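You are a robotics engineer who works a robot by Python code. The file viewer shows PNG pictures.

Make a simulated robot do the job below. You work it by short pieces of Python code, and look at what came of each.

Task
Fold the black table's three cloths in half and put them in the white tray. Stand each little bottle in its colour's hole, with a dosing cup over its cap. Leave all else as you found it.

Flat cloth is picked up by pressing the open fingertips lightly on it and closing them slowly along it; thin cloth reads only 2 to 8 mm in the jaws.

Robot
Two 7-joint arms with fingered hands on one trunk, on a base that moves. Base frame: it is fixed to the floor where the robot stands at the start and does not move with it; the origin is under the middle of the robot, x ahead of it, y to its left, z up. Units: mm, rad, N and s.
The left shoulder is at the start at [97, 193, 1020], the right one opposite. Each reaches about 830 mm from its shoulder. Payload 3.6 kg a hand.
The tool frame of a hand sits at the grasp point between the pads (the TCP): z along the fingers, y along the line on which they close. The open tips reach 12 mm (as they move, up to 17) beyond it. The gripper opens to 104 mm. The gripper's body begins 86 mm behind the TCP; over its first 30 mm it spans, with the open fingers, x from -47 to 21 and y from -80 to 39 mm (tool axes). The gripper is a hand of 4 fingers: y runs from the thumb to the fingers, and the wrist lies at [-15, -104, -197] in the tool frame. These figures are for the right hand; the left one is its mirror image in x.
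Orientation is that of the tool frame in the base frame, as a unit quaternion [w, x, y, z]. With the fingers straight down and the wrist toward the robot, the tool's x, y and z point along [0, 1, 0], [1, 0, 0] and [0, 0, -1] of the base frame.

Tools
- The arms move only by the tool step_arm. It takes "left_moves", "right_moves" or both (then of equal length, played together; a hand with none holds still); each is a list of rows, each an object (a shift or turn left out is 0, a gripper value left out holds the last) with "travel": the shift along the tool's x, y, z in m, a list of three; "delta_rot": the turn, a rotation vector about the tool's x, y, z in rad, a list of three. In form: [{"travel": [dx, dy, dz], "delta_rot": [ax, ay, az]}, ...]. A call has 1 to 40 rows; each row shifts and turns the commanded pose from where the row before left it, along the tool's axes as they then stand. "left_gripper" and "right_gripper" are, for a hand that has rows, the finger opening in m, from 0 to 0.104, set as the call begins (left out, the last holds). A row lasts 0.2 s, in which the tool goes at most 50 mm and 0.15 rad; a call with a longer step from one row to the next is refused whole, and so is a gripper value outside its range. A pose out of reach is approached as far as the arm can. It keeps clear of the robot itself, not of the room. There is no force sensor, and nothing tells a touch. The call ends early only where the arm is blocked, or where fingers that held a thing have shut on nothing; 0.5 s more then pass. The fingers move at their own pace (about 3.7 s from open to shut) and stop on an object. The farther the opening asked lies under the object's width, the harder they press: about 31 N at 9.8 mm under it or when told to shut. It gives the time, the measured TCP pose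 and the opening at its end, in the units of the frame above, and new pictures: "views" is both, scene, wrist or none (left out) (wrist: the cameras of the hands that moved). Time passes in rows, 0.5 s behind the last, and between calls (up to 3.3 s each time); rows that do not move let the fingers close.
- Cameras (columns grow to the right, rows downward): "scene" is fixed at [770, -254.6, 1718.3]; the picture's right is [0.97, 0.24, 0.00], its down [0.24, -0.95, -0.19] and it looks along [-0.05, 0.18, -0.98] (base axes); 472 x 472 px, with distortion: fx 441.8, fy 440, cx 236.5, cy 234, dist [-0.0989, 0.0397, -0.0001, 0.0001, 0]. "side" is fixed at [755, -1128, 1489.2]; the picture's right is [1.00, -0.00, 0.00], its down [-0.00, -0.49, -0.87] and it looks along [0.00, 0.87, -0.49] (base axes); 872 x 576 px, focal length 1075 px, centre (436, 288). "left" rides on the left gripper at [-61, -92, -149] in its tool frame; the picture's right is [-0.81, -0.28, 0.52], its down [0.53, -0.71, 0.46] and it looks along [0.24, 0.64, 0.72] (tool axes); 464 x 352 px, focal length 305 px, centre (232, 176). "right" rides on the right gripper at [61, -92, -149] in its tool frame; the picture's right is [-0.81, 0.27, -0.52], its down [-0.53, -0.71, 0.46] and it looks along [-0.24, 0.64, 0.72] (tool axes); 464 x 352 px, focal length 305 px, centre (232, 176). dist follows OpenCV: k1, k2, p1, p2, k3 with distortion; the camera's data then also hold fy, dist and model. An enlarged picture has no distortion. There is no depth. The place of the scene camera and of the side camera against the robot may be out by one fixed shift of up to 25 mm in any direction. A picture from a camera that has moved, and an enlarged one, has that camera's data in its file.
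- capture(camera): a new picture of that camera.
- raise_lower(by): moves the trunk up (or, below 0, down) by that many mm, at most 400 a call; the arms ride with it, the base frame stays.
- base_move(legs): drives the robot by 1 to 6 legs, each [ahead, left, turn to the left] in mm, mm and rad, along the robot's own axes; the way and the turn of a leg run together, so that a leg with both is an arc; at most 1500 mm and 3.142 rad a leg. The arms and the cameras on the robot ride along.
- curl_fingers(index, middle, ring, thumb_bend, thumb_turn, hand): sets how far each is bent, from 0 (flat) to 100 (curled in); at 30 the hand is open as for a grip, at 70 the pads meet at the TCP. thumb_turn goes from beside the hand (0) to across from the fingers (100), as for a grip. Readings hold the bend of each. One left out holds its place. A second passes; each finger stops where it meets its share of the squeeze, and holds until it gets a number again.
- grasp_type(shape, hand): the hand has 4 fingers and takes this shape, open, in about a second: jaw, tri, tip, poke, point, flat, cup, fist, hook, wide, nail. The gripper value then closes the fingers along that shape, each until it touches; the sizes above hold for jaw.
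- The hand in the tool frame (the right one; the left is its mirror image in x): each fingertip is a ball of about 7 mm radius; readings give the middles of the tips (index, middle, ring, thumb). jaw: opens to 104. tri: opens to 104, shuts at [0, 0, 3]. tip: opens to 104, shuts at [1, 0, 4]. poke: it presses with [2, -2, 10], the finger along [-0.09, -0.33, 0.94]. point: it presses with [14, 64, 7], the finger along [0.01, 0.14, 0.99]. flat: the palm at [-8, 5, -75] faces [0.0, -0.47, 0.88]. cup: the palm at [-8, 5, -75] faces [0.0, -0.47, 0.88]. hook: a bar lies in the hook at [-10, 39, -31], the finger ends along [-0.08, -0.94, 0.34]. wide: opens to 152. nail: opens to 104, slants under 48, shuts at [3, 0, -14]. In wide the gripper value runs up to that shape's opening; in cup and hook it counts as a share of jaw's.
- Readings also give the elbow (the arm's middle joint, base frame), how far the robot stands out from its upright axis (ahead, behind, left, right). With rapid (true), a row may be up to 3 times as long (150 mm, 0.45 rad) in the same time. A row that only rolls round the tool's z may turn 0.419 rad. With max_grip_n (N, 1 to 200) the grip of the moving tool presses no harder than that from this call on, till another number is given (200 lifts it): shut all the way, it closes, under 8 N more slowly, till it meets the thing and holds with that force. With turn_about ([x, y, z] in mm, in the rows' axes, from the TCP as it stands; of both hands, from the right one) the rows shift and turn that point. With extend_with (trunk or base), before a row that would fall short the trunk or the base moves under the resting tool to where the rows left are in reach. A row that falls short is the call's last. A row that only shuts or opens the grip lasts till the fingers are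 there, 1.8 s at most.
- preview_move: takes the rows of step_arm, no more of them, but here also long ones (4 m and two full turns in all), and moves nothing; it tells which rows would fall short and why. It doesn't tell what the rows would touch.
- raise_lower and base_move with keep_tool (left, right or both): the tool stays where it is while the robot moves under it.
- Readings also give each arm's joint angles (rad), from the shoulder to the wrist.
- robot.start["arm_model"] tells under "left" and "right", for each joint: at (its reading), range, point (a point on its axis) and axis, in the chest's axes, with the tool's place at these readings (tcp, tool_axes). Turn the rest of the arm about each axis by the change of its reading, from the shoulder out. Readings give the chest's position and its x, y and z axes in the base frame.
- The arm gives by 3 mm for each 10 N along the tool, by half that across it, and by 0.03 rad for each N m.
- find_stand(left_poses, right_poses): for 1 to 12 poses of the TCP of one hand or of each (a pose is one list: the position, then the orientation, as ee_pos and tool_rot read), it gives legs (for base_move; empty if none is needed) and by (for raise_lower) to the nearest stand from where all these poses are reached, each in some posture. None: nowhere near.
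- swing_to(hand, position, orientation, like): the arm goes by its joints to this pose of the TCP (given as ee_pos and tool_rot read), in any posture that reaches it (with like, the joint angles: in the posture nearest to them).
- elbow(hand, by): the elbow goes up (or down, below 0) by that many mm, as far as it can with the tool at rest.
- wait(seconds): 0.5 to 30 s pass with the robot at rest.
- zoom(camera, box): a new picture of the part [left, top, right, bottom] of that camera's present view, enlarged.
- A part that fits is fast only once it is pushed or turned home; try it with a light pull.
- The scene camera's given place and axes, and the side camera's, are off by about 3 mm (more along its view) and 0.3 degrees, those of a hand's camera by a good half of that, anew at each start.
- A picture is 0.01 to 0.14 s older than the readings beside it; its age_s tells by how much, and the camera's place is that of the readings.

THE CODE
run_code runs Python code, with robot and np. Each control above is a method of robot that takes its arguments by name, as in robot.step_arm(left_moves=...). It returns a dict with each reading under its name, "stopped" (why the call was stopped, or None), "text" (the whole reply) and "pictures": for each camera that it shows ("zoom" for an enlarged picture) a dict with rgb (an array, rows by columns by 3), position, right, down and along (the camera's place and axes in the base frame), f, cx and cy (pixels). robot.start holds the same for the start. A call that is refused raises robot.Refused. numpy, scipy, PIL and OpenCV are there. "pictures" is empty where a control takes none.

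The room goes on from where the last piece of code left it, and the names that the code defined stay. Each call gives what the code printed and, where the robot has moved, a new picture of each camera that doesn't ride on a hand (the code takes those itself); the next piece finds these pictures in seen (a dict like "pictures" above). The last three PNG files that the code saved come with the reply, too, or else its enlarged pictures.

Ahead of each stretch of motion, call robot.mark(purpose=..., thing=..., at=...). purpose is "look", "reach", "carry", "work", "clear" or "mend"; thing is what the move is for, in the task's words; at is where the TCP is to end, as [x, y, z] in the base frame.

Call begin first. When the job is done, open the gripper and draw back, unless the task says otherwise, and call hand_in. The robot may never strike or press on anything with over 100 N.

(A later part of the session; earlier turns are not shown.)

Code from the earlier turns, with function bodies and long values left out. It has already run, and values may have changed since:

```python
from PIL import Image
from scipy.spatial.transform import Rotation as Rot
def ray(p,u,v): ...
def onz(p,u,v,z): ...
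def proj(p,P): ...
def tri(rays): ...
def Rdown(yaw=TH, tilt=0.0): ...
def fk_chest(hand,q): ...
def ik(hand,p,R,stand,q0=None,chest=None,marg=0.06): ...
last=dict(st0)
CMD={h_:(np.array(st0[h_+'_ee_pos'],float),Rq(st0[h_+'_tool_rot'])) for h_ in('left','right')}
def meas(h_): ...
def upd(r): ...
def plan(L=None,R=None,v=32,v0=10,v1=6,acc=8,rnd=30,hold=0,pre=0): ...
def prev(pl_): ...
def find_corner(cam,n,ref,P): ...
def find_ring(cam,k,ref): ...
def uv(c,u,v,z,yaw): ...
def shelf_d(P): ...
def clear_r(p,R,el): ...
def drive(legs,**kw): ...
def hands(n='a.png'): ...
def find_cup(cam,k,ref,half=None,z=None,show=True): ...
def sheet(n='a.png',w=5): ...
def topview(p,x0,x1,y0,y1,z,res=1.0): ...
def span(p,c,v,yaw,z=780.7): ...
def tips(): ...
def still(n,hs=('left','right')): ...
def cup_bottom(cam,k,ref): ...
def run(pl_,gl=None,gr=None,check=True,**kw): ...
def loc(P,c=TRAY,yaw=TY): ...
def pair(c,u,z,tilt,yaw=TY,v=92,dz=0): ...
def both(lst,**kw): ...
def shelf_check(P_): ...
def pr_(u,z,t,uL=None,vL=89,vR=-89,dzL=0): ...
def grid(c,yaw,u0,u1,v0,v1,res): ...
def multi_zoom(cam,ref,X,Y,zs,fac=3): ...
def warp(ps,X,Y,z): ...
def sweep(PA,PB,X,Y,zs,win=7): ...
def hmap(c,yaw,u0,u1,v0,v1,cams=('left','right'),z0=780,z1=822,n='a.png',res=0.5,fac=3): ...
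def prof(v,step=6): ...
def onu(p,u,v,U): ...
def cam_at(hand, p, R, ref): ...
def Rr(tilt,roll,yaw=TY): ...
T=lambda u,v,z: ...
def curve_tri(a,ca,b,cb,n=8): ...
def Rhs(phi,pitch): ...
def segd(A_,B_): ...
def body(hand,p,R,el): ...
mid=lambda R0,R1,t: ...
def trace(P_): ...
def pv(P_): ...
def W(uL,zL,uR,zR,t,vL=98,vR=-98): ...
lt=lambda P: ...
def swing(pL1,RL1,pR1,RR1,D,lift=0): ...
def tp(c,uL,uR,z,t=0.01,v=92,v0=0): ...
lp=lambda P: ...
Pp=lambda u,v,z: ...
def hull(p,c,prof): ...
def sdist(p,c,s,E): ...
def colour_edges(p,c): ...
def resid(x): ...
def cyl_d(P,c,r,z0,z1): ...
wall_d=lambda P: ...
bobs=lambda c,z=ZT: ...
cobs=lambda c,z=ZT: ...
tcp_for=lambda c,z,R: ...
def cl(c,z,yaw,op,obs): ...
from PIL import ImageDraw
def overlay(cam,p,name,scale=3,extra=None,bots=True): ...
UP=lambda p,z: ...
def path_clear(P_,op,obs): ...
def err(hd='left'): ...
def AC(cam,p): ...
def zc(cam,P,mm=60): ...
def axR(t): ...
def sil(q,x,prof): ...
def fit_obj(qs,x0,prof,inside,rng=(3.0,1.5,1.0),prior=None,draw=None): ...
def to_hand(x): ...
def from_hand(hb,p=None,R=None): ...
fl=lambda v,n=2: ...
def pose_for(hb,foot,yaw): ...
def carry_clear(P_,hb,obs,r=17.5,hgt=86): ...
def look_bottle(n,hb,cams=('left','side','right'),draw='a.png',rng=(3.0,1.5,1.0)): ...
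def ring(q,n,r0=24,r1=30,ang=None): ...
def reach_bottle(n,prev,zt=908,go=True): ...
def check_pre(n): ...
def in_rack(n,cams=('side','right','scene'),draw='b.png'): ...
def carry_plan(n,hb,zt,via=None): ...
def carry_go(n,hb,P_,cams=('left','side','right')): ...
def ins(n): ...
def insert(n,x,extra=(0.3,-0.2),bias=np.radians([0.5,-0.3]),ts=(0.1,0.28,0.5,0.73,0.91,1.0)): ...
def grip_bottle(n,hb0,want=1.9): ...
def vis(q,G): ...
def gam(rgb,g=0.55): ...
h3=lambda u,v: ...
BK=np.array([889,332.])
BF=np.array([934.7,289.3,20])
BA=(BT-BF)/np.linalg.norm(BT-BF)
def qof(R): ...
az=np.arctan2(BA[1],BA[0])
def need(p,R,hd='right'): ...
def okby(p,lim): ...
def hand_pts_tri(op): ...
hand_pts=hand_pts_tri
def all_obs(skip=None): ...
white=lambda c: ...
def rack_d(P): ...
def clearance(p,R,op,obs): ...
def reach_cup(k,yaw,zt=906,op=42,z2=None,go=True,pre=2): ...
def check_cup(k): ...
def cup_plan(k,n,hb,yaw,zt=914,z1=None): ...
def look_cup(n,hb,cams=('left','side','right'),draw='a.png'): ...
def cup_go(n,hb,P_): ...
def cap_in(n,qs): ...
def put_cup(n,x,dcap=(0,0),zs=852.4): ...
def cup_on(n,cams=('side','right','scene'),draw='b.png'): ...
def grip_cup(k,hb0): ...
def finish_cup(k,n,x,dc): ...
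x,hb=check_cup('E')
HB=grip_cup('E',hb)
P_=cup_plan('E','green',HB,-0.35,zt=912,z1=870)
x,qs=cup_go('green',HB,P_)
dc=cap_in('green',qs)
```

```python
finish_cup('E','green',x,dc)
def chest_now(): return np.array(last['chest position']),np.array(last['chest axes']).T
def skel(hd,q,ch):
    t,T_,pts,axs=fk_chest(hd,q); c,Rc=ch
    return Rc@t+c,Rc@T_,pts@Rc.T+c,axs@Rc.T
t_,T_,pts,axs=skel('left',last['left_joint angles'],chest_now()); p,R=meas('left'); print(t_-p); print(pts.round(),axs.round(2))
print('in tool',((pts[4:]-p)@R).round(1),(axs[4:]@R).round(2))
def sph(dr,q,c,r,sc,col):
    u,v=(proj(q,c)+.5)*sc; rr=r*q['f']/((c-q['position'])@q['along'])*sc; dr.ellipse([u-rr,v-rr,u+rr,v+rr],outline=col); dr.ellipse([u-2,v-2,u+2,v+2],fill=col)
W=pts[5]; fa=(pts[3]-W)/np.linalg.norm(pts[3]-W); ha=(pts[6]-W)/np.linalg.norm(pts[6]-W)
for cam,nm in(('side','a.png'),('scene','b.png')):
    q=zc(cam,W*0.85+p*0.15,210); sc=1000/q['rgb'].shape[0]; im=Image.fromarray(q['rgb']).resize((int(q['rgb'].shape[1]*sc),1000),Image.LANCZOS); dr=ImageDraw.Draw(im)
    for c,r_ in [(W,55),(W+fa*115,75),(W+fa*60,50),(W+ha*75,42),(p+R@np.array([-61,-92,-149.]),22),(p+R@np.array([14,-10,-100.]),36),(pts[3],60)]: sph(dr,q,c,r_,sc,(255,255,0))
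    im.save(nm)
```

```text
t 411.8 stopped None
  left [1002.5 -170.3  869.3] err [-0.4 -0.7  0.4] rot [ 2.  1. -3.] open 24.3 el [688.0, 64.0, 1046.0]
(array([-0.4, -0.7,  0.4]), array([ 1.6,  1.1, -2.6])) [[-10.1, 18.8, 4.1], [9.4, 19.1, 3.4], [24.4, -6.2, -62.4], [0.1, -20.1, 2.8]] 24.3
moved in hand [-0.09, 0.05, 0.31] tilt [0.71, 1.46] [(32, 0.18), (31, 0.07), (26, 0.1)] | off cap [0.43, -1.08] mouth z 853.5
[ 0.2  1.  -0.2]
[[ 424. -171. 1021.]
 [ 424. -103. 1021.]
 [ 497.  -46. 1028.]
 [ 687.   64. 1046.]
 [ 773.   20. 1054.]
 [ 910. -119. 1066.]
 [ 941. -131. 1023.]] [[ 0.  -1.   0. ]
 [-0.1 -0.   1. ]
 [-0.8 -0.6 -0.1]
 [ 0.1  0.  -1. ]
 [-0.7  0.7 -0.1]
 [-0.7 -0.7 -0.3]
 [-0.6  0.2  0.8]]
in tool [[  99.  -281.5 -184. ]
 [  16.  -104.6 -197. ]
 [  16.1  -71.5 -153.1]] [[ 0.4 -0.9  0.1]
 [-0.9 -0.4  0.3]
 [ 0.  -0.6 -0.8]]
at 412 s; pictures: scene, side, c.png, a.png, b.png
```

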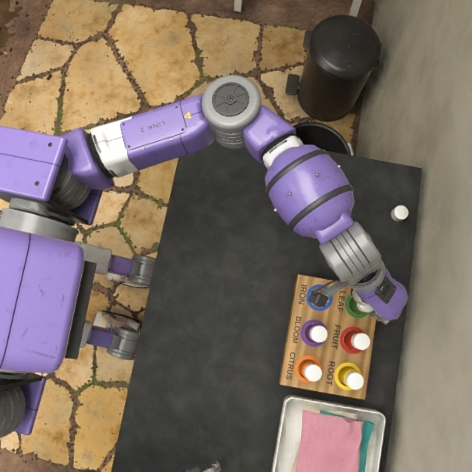

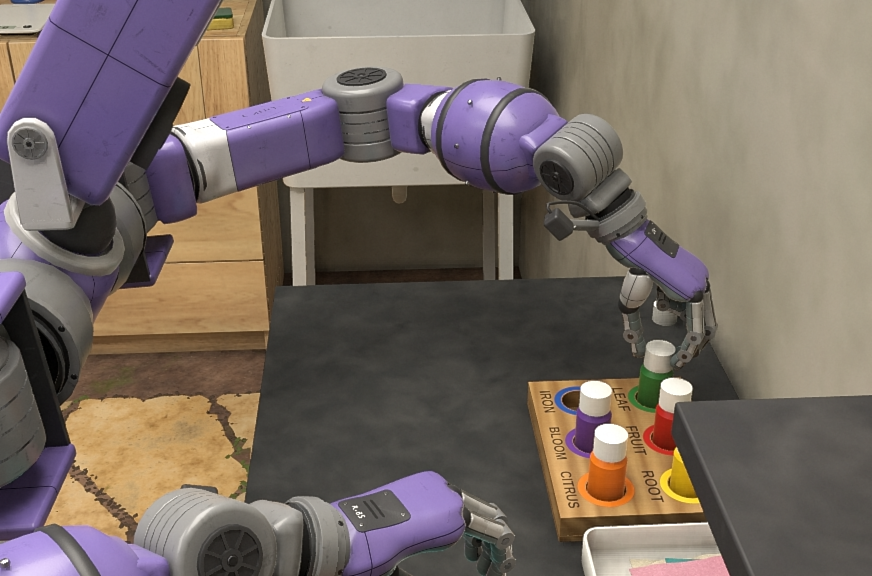

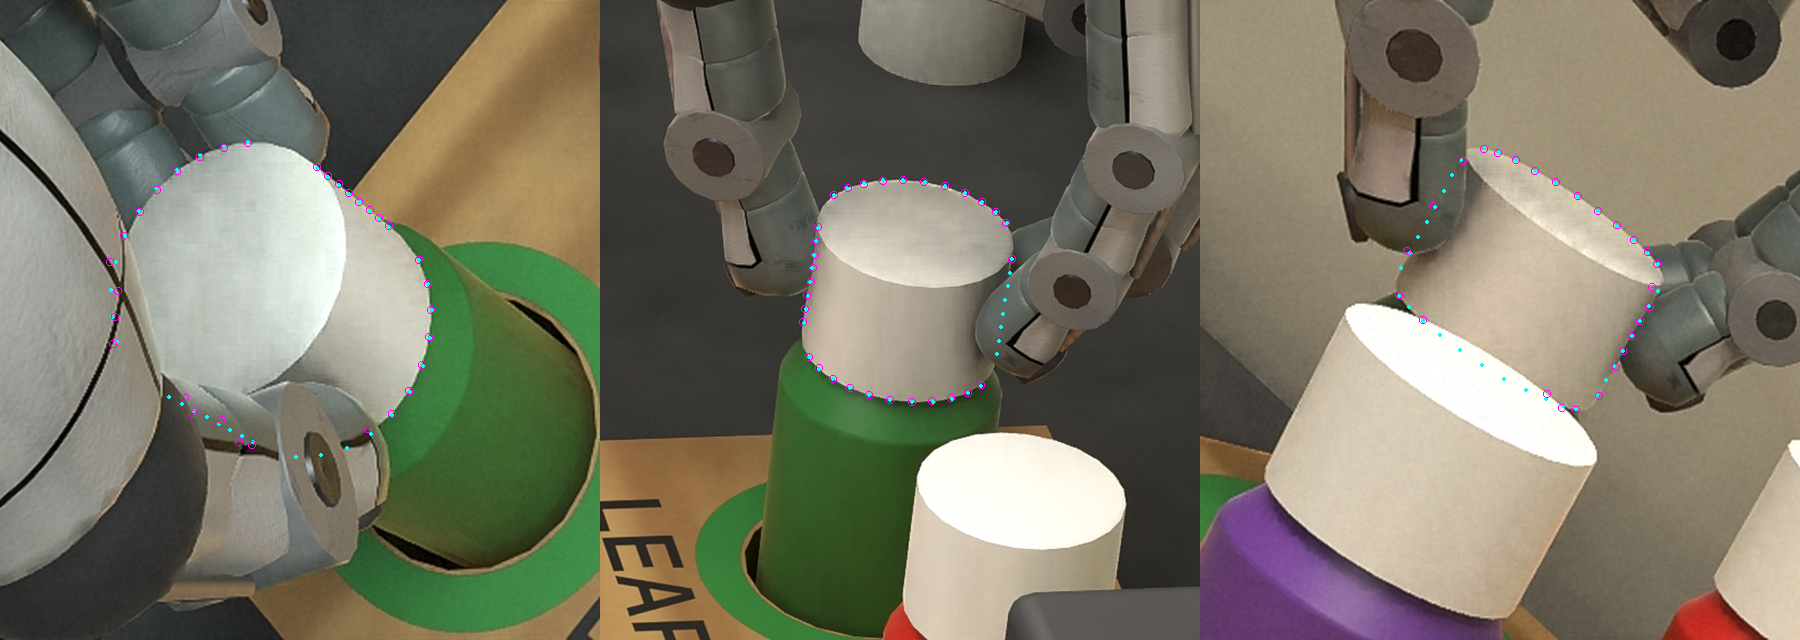

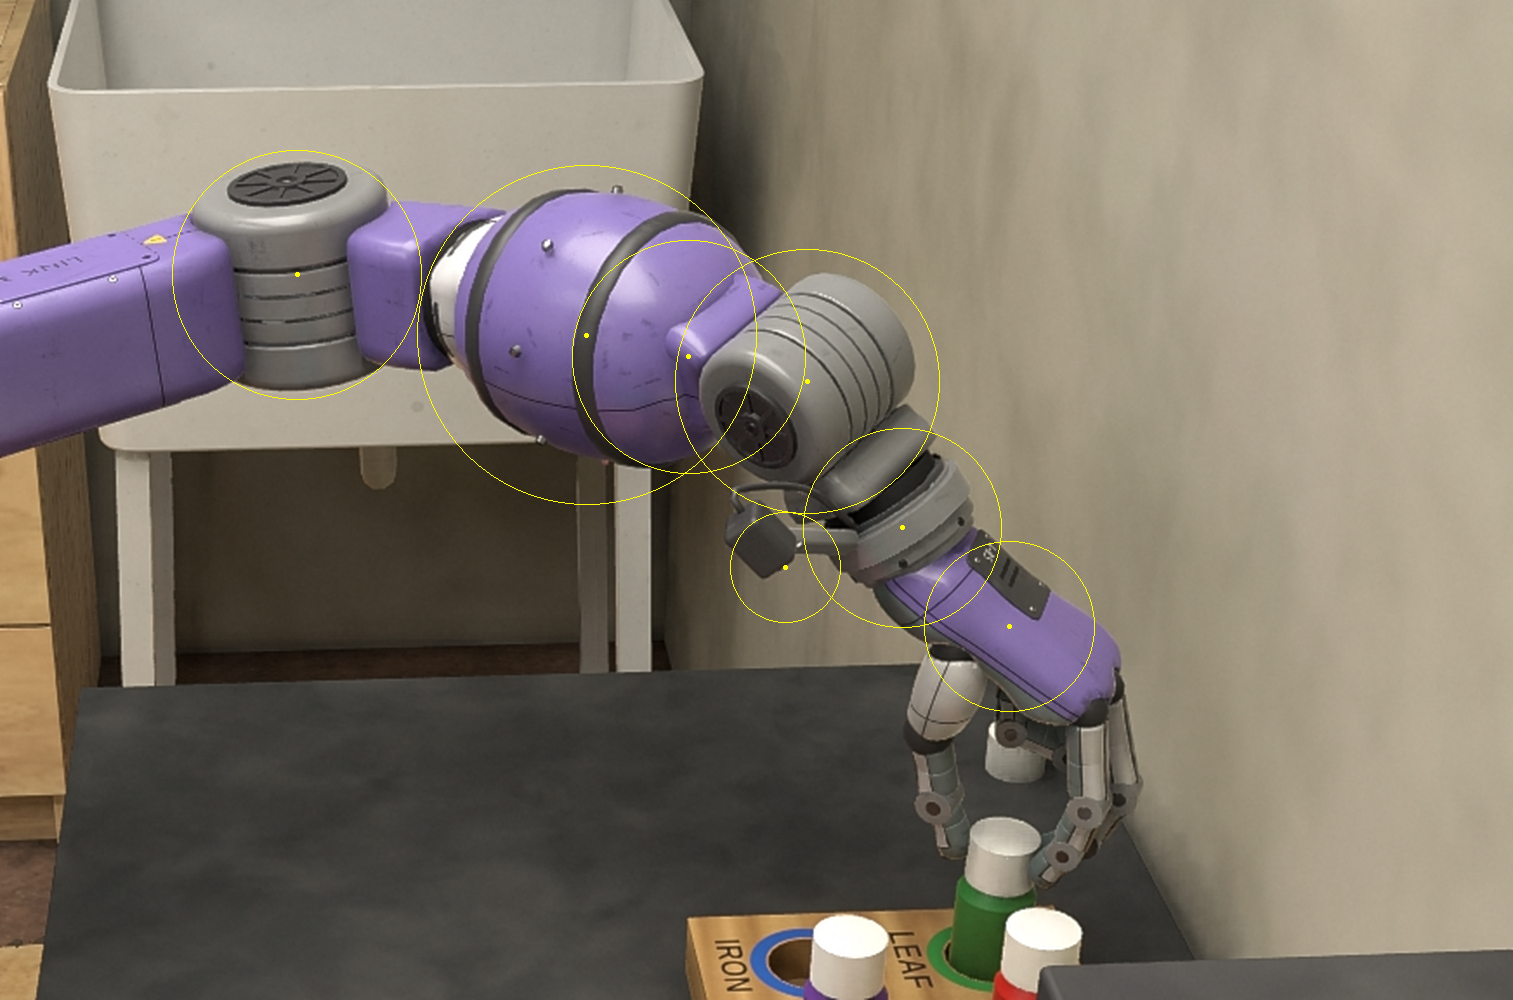

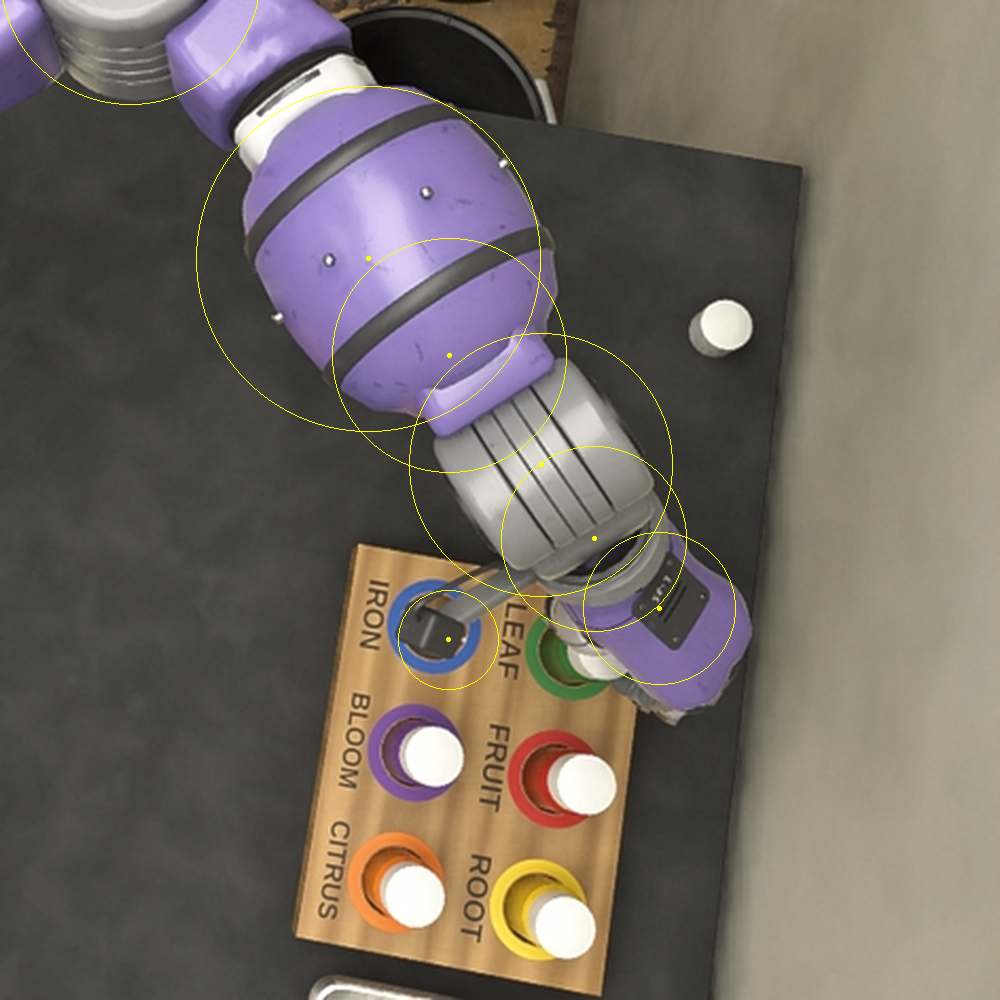

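```python
s=robot.capture(camera='scene')['pictures']['scene']; d=robot.capture(camera='side')['pictures']['side']
Image.fromarray(d['rgb']).resize((1744,1152),Image.LANCZOS).save('a.png'); Image.fromarray(s['rgb']).resize((1416,1416),Image.LANCZOS).crop((0,0,900,1416)).save('b.png')
qd=AC('side',d); qs_=AC('scene',s); c,Rc=chest_now()
def ony(q,u,v,y): o,dd=ray(q,u,v); return o+dd*(y-o[1])/dd[1]
for nm,uv in dict(head_low=(111,202),head_front_up=(222,0),face_top=(189,84),face_low=(128,165),head_back=(0,112),neck=(30,146),chest_low=(75,480)).items():
    for y in(-365,):
        P=ony(qd,*uv,y); print(nm,P.round(),'chest frame',(Rc.T@(P-c)).round())
print('sink legs on floor (side)',[fl(onz(qd,*uv,0),0) for uv in [(308,282),(492,275)]],'cabinet foot',[fl(onz(qd,*uv,0),0) for uv in [(100,352),(266,348)]])
print('sink front leg (scene)',fl(onz(qs_,238,12,0),0))
for y in (990,1020,1050): print(y,'tub rim',[fl(ony(qd,*uv,y),0) for uv in [(263,35),(534,32)]],'tub bottom',[fl(ony(qd,*uv,y),0) for uv in [(285,186),(517,182)]],'leg',fl(ony(qd,298,280,y),0))
```

```text
head_low [ 517. -365. 1132.] chest frame [ 28. -70. 144.]
head_front_up [ 617. -365. 1287.] chest frame [ 15. -71. 328.]
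face_top [ 588. -365. 1226.] chest frame [ 28. -70. 261.]
face_low [ 534. -365. 1163.] chest frame [ 23. -70. 179.]
head_back [ 446. -365. 1205.] chest frame [-73. -70. 160.]
neck [ 463. -365. 1178.] chest frame [-43. -70. 148.]
chest_low [ 445. -365.  859.] chest frame [ 133.  -70. -118.]
sink legs on floor (side) [[414.0, 1549.0, 0.0], [939.0, 1590.0, 0.0]] cabinet foot [[-77.0, 1184.0, 0.0], [342.0, 1202.0, 0.0]]
sink front leg (scene) [454.0, 1049.0, 0.0]
990 tub rim [[430.0, 990.0, 872.0], [969.0, 990.0, 878.0]] tub bottom [[452.0, 990.0, 545.0], [947.0, 990.0, 554.0]] leg [465.0, 990.0, 315.0]
1020 tub rim [[425.0, 1020.0, 863.0], [971.0, 1020.0, 869.0]] tub bottom [[447.0, 1020.0, 531.0], [950.0, 1020.0, 541.0]] leg [461.0, 1020.0, 299.0]
1050 tub rim [[421.0, 1050.0, 854.0], [974.0, 1050.0, 861.0]] tub bottom [[443.0, 1050.0, 518.0], [952.0, 1050.0, 527.0]] leg [457.0, 1050.0, 282.0]
at 412 s; pictures: a.png, b.png
```

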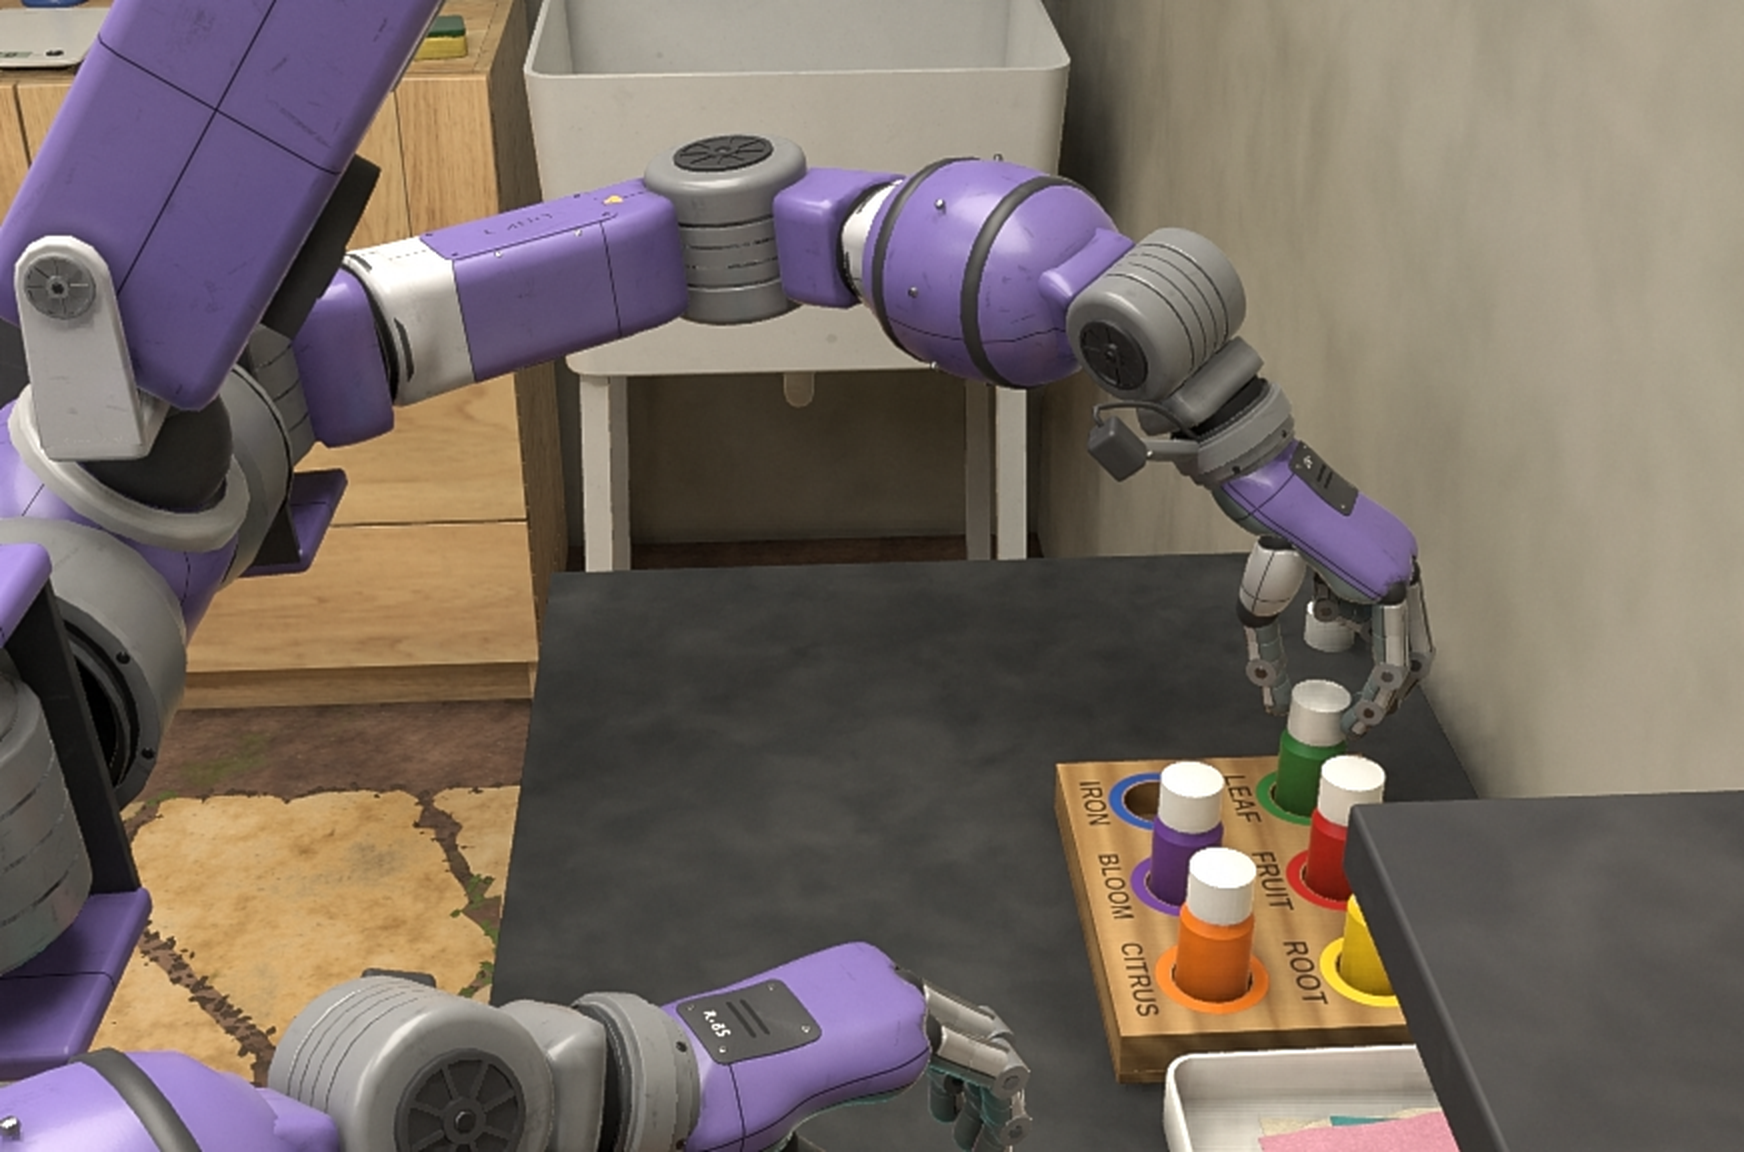

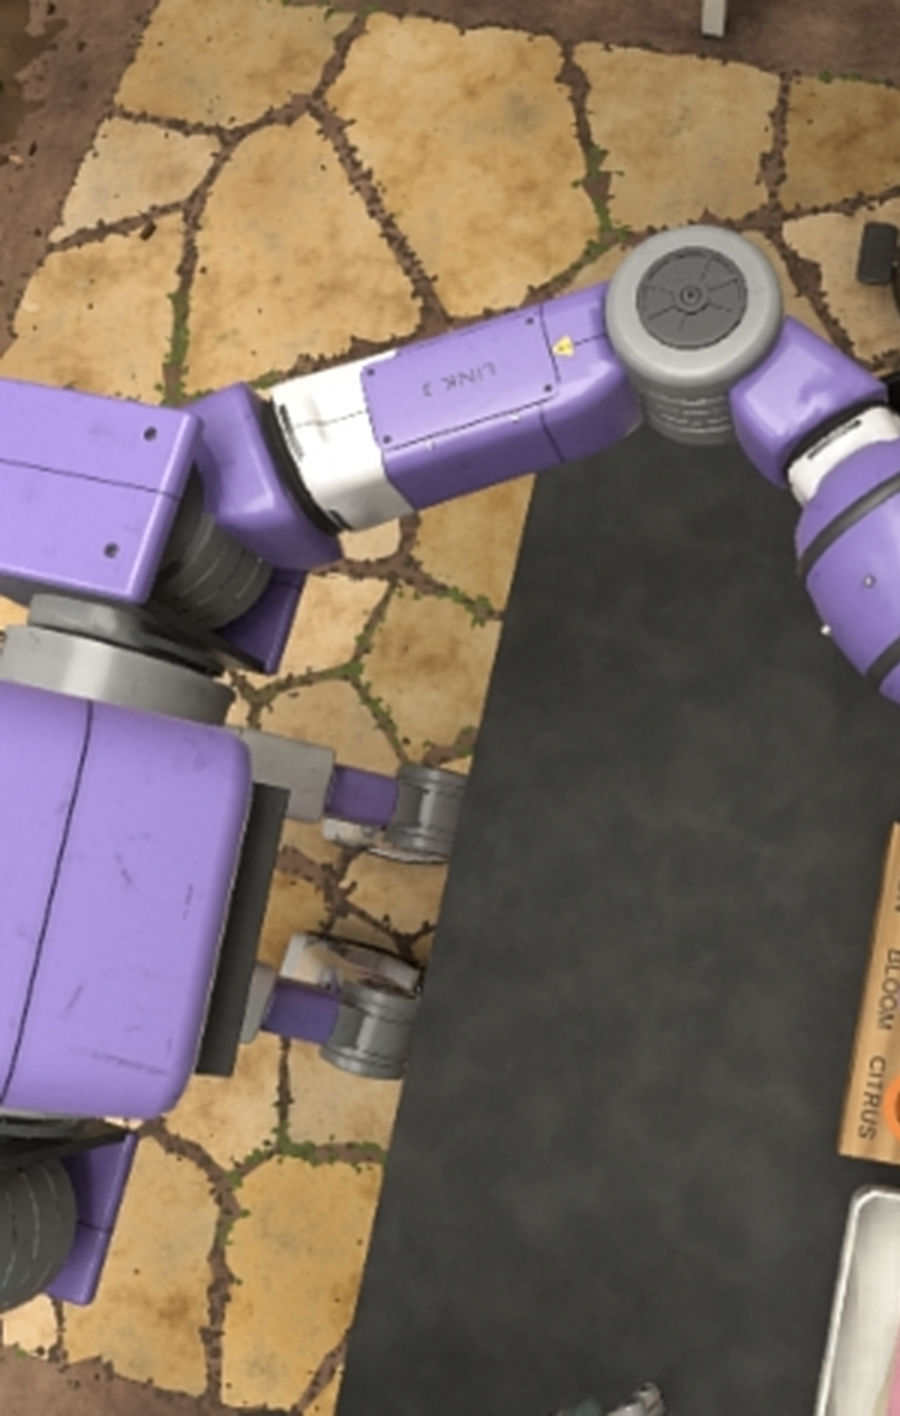

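```python
s0=AC('scene',robot.start['pictures']['scene']); d0=AC('side',robot.start['pictures']['side'])
print('knee',tri([ray(s0,70,150),ray(d0,17,492)]),[fl(ony(s0,70,150,y),0) for y in (85,95,105)],'right knee',[fl(onz(s0,49,218,z_),0) for z_ in (400,450)],'toes',fl(onz(s0,97,188,20),0),fl(onz(s0,82,234,20),0))
def chest_at(stand,low):   # low 0..1 of the way down
    Rz=Rot.from_euler('z',stand[2]).as_matrix()
    return Rz@np.array([82+86*low,0,1033-249*low])+[stand[0],stand[1],0], Rz@Rot.from_euler('y',0.642+0.42*low).as_matrix()
def seg2(P,a,b):
    t=np.clip(((P-a)@(b-a))/((b-a)@(b-a)),0,1); return np.linalg.norm(P-a-t[:,None]*(b-a),axis=1)
def bucket_d(P): return seg2(np.c_[np.hypot(*(P[:,:2]-BK).T),P[:,2]],np.array([101,3.]),np.array([129.5,260.]))
def arm_sph(q,ch,op,hd='left'):
    t,T_,pts,axs=skel(hd,q,ch); H=hand_pts(op)[:-2]; m=np.array([1,1,1]) if hd=='left' else np.array([-1,1,1])
    S=[np.c_[(H[:,:3]*m)@T_.T+t,H[:,3]]]; W=pts[5]; fa=(pts[4]-W)/np.linalg.norm(pts[4]-W); ha=(pts[6]-W)/55
    ex_=[(t+T_@(m*np.array(v[:3])),v[3]) for v in [(-64,-99,-157,19),(-35,-80,-145,12),(0,15,-92,24),(28,15,-92,20),(2,-20,-112,26),(26,-20,-112,22),(14,-42,-125,30)]]
    ex_+=[(W,49),(W+ha*70,39),(W+fa*75,54),(W+fa*110,63),(W+fa*150,55),(pts[4],45),(pts[3],58)]+[(pts[3]+(pts[1]-pts[3])*k,50) for k in (0.25,0.5,0.75)]
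    return np.vstack(S+[np.array([[*c_,r_] for c_,r_ in ex_])])
def grasp_pose(s,tl,ph,dz=0):
    R=Rot.from_rotvec(np.cross([0,0,1.],BA)*ph).as_matrix()@Rdown(az-3*np.pi/2,tl)
    return BF+BA*s-R@np.array([0,0,-dz]),R     # dz: how far the bottle's axis lies behind the TCP
stand=np.array([477,594,-1.45]); ch=chest_at(stand,1); q0=np.array([1.0,0.5,-0.8,0.8,0.8,-0.5,0.0])
for s_ in (44,50):
  for tl in (0,-0.1,-0.2,-0.3):
    for ph in (0,0.1,0.2):
        p,R=grasp_pose(s_,tl,ph); qq,e,el=ik('left',p,R,stand,q0,ch); S=arm_sph(qq,ch,44); c_=bucket_d(S[:,:3])-S[:,3]
        print(s_,tl,ph,'ik',round(e,1),'fingers',int(c_[:60].min()),'cam',int(c_[60]),'wrist',int(c_[67:].min()),'floor',round((S[:,2]-S[:,3]).min()-3,1),fl(qq,1),el.round())
```

```text
knee (array([149.9, 117.5, 441.1]), [2.7, 2.7]) [[202.0, 85.0, 553.0], [185.0, 95.0, 519.0], [168.0, 105.0, 484.0]] right knee [[132.0, -99.0, 400.0], [156.0, -105.0, 450.0]] toes [99.0, 109.0, 20.0] [96.0, -86.0, 20.0]
44 0 0 ik 0.0 fingers 7 cam 15 wrist 2 floor 5.5 [1.1, 0.6, -1.1, 0.4, 0.5, 0.5, 0.5] [841. 437. 492.]
44 0 0.1 ik 0.0 fingers 8 cam 4 wrist -2 floor 4.6 [1.0, 0.6, -1.0, 0.6, 0.6, 0.4, 0.2] [846. 459. 495.]
44 0 0.2 ik 0.0 fingers 9 cam -7 wrist -11 floor 3.8 [0.9, 0.6, -0.7, 0.7, 0.7, 0.3, -0.1] [836. 478. 492.]
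44 -0.1 0 ik 0.0 fingers 4 cam 28 wrist 19 floor 2.6 [1.1, 0.7, -1.2, 0.6, 0.6, 0.3, 0.4] [861. 436. 504.]
44 -0.1 0.1 ik 0.0 fingers 5 cam 14 wrist 13 floor 1.7 [1.0, 0.6, -0.9, 0.7, 0.7, 0.2, 0.1] [857. 460. 502.]
44 -0.1 0.2 ik 0.0 fingers 5 cam 0 wrist 0 floor 0.9 [0.9, 0.6, -0.6, 0.8, 0.7, 0.1, -0.2] [836. 486. 493.]
44 -0.2 0 ik 0.0 fingers 1 cam 38 wrist 18 floor -0.3 [0.9, 0.4, -0.1, 0.7, 1.6, -0.4, -1.5] [813. 469. 480.]
44 -0.2 0.1 ik 0.0 fingers 2 cam 22 wrist 30 floor -1.1 [1.0, 0.7, -0.9, 0.8, 0.8, 0.1, 0.0] [862. 456. 505.]
44 -0.2 0.2 ik 0.0 fingers 2 cam 6 wrist 13 floor -1.9 [0.9, 0.5, -0.4, 0.9, 0.5, -0.1, -0.2] [828. 489. 490.]
44 -0.3 0 ik 0.0 fingers 0 cam 45 wrist 37 floor -3.0 [1.0, 0.5, -0.4, 0.7, 1.4, -0.3, -1.1] [835. 458. 489.]
44 -0.3 0.1 ik 0.0 fingers 0 cam 27 wrist 43 floor -3.9 [1.0, 0.6, -0.8, 0.8, 0.8, -0.1, -0.1] [860. 453. 504.]
44 -0.3 0.2 ik 0.0 fingers 0 cam 10 wrist 23 floor -4.6 [0.9, 0.5, -0.4, 0.9, 0.4, -0.2, -0.0] [828. 481. 488.]
50 0 0 ik 0.0 fingers 8 cam 11 wrist 1 floor 5.5 [1.1, 0.6, -1.1, 0.5, 0.6, 0.5, 0.4] [844. 442. 494.]
50 0 0.1 ik 0.0 fingers 9 cam 0 wrist -4 floor 4.6 [1.0, 0.6, -0.9, 0.6, 0.6, 0.4, 0.1] [846. 463. 496.]
50 0 0.2 ik 0.0 fingers 9 cam -12 wrist -14 floor 3.8 [0.9, 0.6, -0.7, 0.7, 0.7, 0.3, -0.2] [834. 483. 492.]
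50 -0.1 0 ik 0.0 fingers 5 cam 23 wrist 19 floor 2.6 [1.1, 0.7, -1.2, 0.6, 0.6, 0.3, 0.4] [862. 440. 505.]
50 -0.1 0.1 ik 0.0 fingers 5 cam 9 wrist 11 floor 1.7 [1.0, 0.6, -0.9, 0.8, 0.7, 0.2, 0.0] [856. 465. 502.]
50 -0.1 0.2 ik 0.0 fingers 6 cam -4 wrist -2 floor 0.9 [0.9, 0.5, -0.5, 0.8, 0.6, 0.1, -0.2] [831. 491. 492.]
50 -0.2 0 ik 0.0 fingers 2 cam 33 wrist 16 floor -0.3 [0.9, 0.4, -0.1, 0.7, 1.6, -0.4, -1.5] [813. 474. 480.]
50 -0.2 0.1 ik 0.0 fingers 3 cam 17 wrist 27 floor -1.1 [1.0, 0.6, -0.8, 0.8, 0.7, 0.0, -0.0] [859. 463. 504.]
50 -0.2 0.2 ik 0.0 fingers 3 cam 1 wrist 9 floor -1.9 [0.8, 0.5, -0.4, 0.9, 0.5, -0.1, -0.2] [823. 493. 488.]
50 -0.3 0 ik 0.0 fingers 0 cam 39 wrist 36 floor -3.0 [1.0, 0.5, -0.4, 0.8, 1.4, -0.3, -1.0] [838. 461. 491.]
50 -0.3 0.1 ik 0.0 fingers 0 cam 21 wrist 40 floor -3.9 [1.0, 0.6, -0.8, 0.8, 0.7, -0.1, -0.1] [856. 459. 502.]
50 -0.3 0.2 ik 0.0 fingers 1 cam 4 wrist 20 floor -4.6 [0.9, 0.5, -0.4, 0.9, 0.3, -0.2, -0.0] [824. 485. 487.]
at 412 s; pictures: none, as the robot has not moved
```

```python
p,R=CMD['left']; p2=p+[-25,15,62]
P_=plan(L=[(UP(p,915),R),(p2,R)],v=24,v0=8,v1=8,acc=6,rnd=16,pre=2); print(pv(P_),path_clear(P_,43,all_obs()))
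robot.mark(purpose='clear',thing='dosing cup on the green bottle',at=p2.round().tolist())
r=run(P_,gl=44)
_=cup_on('green')
def arc_leg(start,end):
    th=end[2]-start[2]; d=Rot.from_euler('z',-start[2]).as_matrix()[:2,:2]@(np.array(end[:2])-start[:2])
    if abs(th)<1e-6: return [float(d[0]),float(d[1]),0.]
    V=np.array([[np.sin(th),-(1-np.cos(th))],[1-np.cos(th),np.sin(th)]])/th; a_=np.linalg.solve(V,d); return [float(a_[0]),float(a_[1]),float(th)]
def along_arc(start,leg,t):
    th=leg[2]*t; V=np.array([[np.sin(th),-(1-np.cos(th))],[1-np.cos(th),np.sin(th)]])/leg[2]
    return np.r_[start[:2]+Rot.from_euler('z',start[2]).as_matrix()[:2,:2]@V@np.array(leg[:2]),start[2]+th]
def ride(P,start,pose): return Rot.from_euler('z',pose[2]-start[2]).as_matrix()@(np.array(P,float)-[start[0],start[1],0])+[pose[0],pose[1],0]
st=np.array(last['robot x, y, heading']); STB=np.array([500,580,-1.45]); leg=arc_leg(st,STB); print(leg)
for t in (0.2,0.4,0.6,0.8,1):
    ps=along_arc(st,leg,t); print(fl(ps,2),{k:fl(ride(v,st,ps),0) for k,v in dict(L=meas('left')[0],Le=last['left_elbow'],R=meas('right')[0],Re=last['right_elbow'],knee=[st[0]+150,st[1]+110,440],back=[st[0]-290,st[1],600]).items()})
```

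```text
every row is in reach [6, 6, 6, 6, 14, 27, 37, 42]
t 414.8 stopped None
  left [ 976.8 -154.5  930.9] err [-1.1  0.1  0. ] rot [ 0.  0. -3.] open 43.2 el [670.0, 83.0, 1074.0]
green cup off cap [0.63, -0.36] mouth z 853.0 tilt [0.23, -0.12] [(38, 0.13), (32, 0.3), (34, 0.11)]
[-491.44668954664405, 842.395223587087, -1.4549999999999998]
[254.33, -114.75, -0.29] {'L': [916.0, -167.0, 931.0], 'Le': [691.0, 149.0, 1074.0], 'R': [622.0, -464.0, 900.0], 'Re': [171.0, -617.0, 1017.0], 'knee': [430.0, -52.0, 440.0], 'back': [-23.0, -32.0, 600.0]}
[235.58, 78.71, -0.58] {'L': [855.0, -161.0, 931.0], 'Le': [729.0, 206.0, 1074.0], 'R': [487.0, -362.0, 900.0], 'Re': [11.0, -379.0, 1017.0], 'knee': [421.0, 88.0, 440.0], 'back': [-7.0, 238.0, 600.0]}
[273.13, 269.41, -0.87] {'L': [798.0, -138.0, 931.0], 'Le': [782.0, 250.0, 1074.0], 'R': [388.0, -225.0, 900.0], 'Re': [-73.0, -104.0, 1017.0], 'knee': [454.0, 225.0, 440.0], 'back': [87.0, 492.0, 600.0]}
[363.81, 441.33, -1.16] {'L': [749.0, -99.0, 931.0], 'Le': [846.0, 276.0, 1074.0], 'R': [332.0, -65.0, 900.0], 'Re': [-75.0, 182.0, 1017.0], 'knee': [524.0, 347.0, 440.0], 'back': [249.0, 708.0, 600.0]}
[500.0, 580.0, -1.45] {'L': [714.0, -48.0, 931.0], 'Le': [915.0, 284.0, 1074.0], 'R': [324.0, 104.0, 900.0], 'Re': [6.0, 458.0, 1017.0], 'knee': [627.0, 444.0, 440.0], 'back': [466.0, 868.0, 600.0]}
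at 415 s; pictures: scene, side, b.png
```

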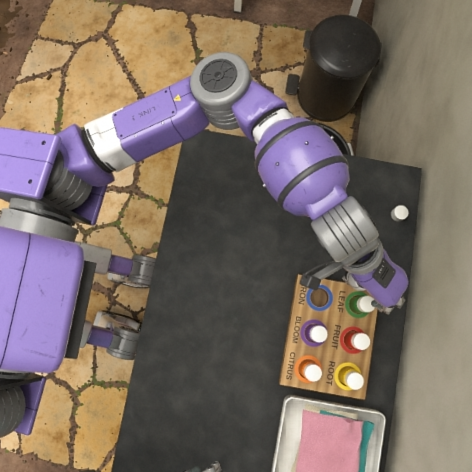

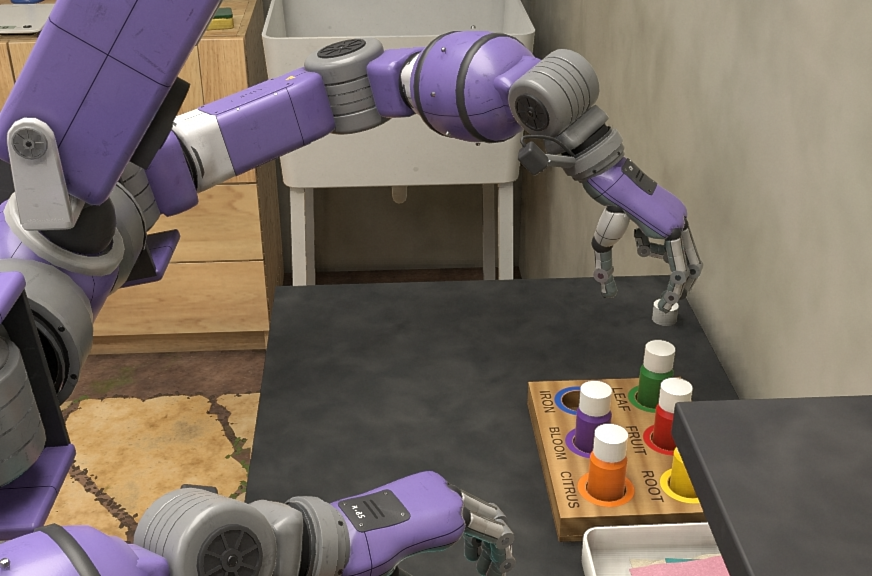

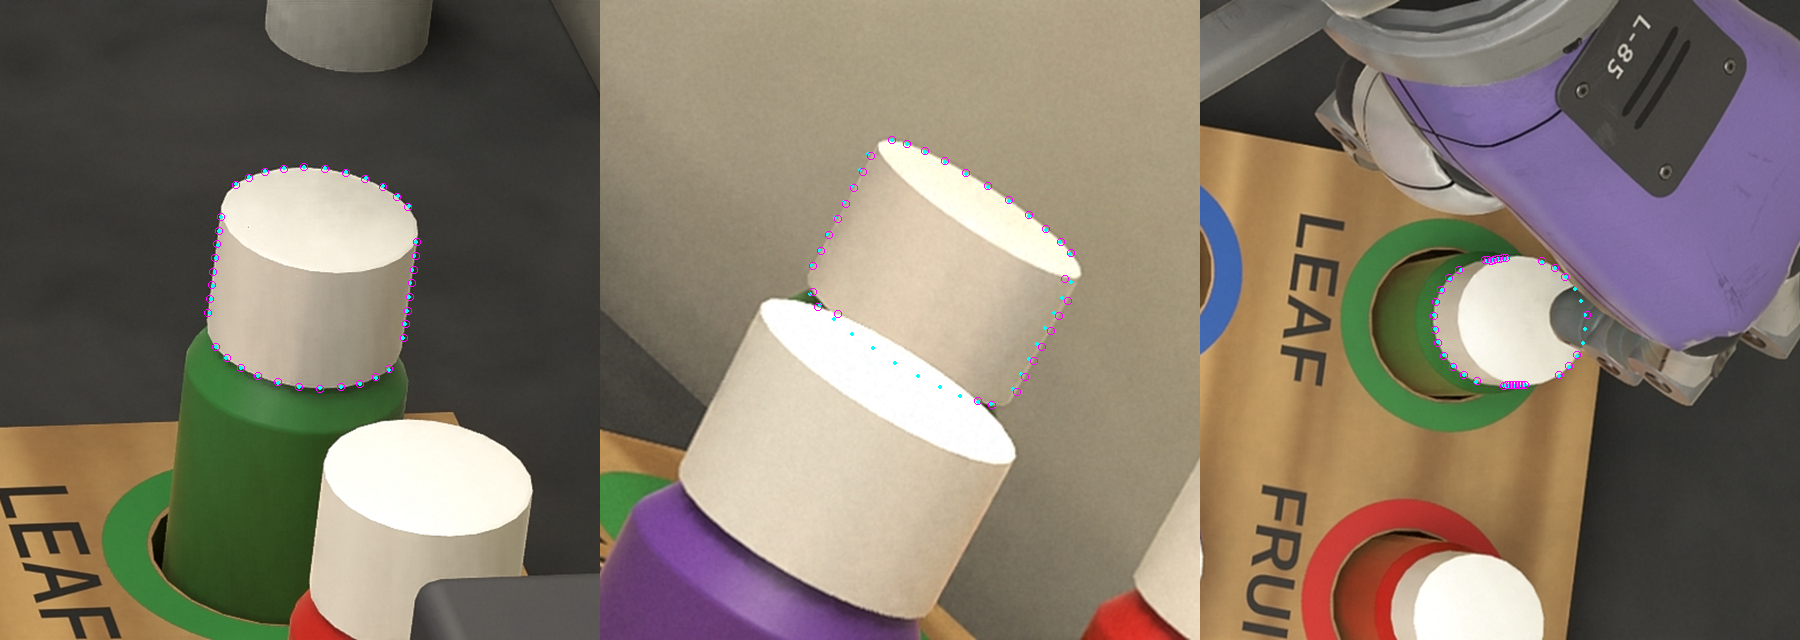

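```python
robot.mark(purpose='mend',thing='blue little bottle (fetch it from the bucket)',at=[885,297,21])
print('expect',fl(along_arc(st,leg,0.7),3))
r=drive([[v*0.7 for v in leg]]); print(last['stands out'],meas('left')[0],meas('right')[0])
```

```text
expect [312.202, 358.675, -1.013]
base [320.4, 366.8, -1.019] stopped None t 420.4
[720.0, 290.0, 440.0, 570.0] [ 774.4 -115.7  930.6] [ 356.3 -138.   899.8]
at 420 s; pictures: scene, side
```

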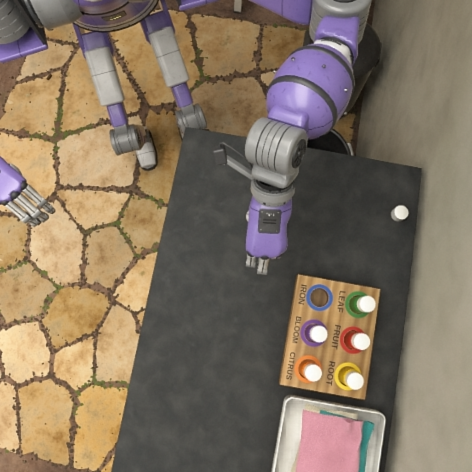

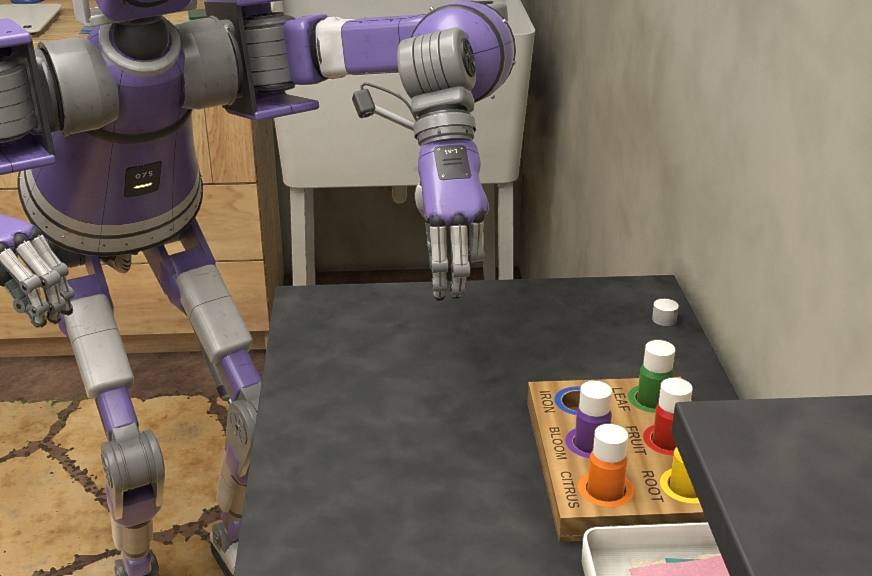

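```python
st=np.array(last['robot x, y, heading']); STB=np.array([497,558,-1.45]); leg=arc_leg(st,STB); print(leg)
r=drive([leg]); print(last['stands out'],meas('left')[0],meas('right')[0],last['left_elbow'],last['left_joint angles'],last['chest position'])
a=robot.capture(camera='left')['pictures']['left']; overlay('left',a,'a.png',scale=2,bots=False);
```

```text
[-123.16390251548039, 231.59050929330795, -0.43100000000000005]
base [497.0, 561.4, -1.442] stopped None t 423.1
[720.0, 290.0, 440.0, 570.0] [713.7 -67.4 930.6] [323.   82.8 899.5] [912.0, 266.0, 1074.0] [2.417, 0.721, -1.536, 1.531, 1.421, -1.171, 0.503] [504.4, 479.7, 1033.4]
at 423 s; pictures: scene, side, a.png
```

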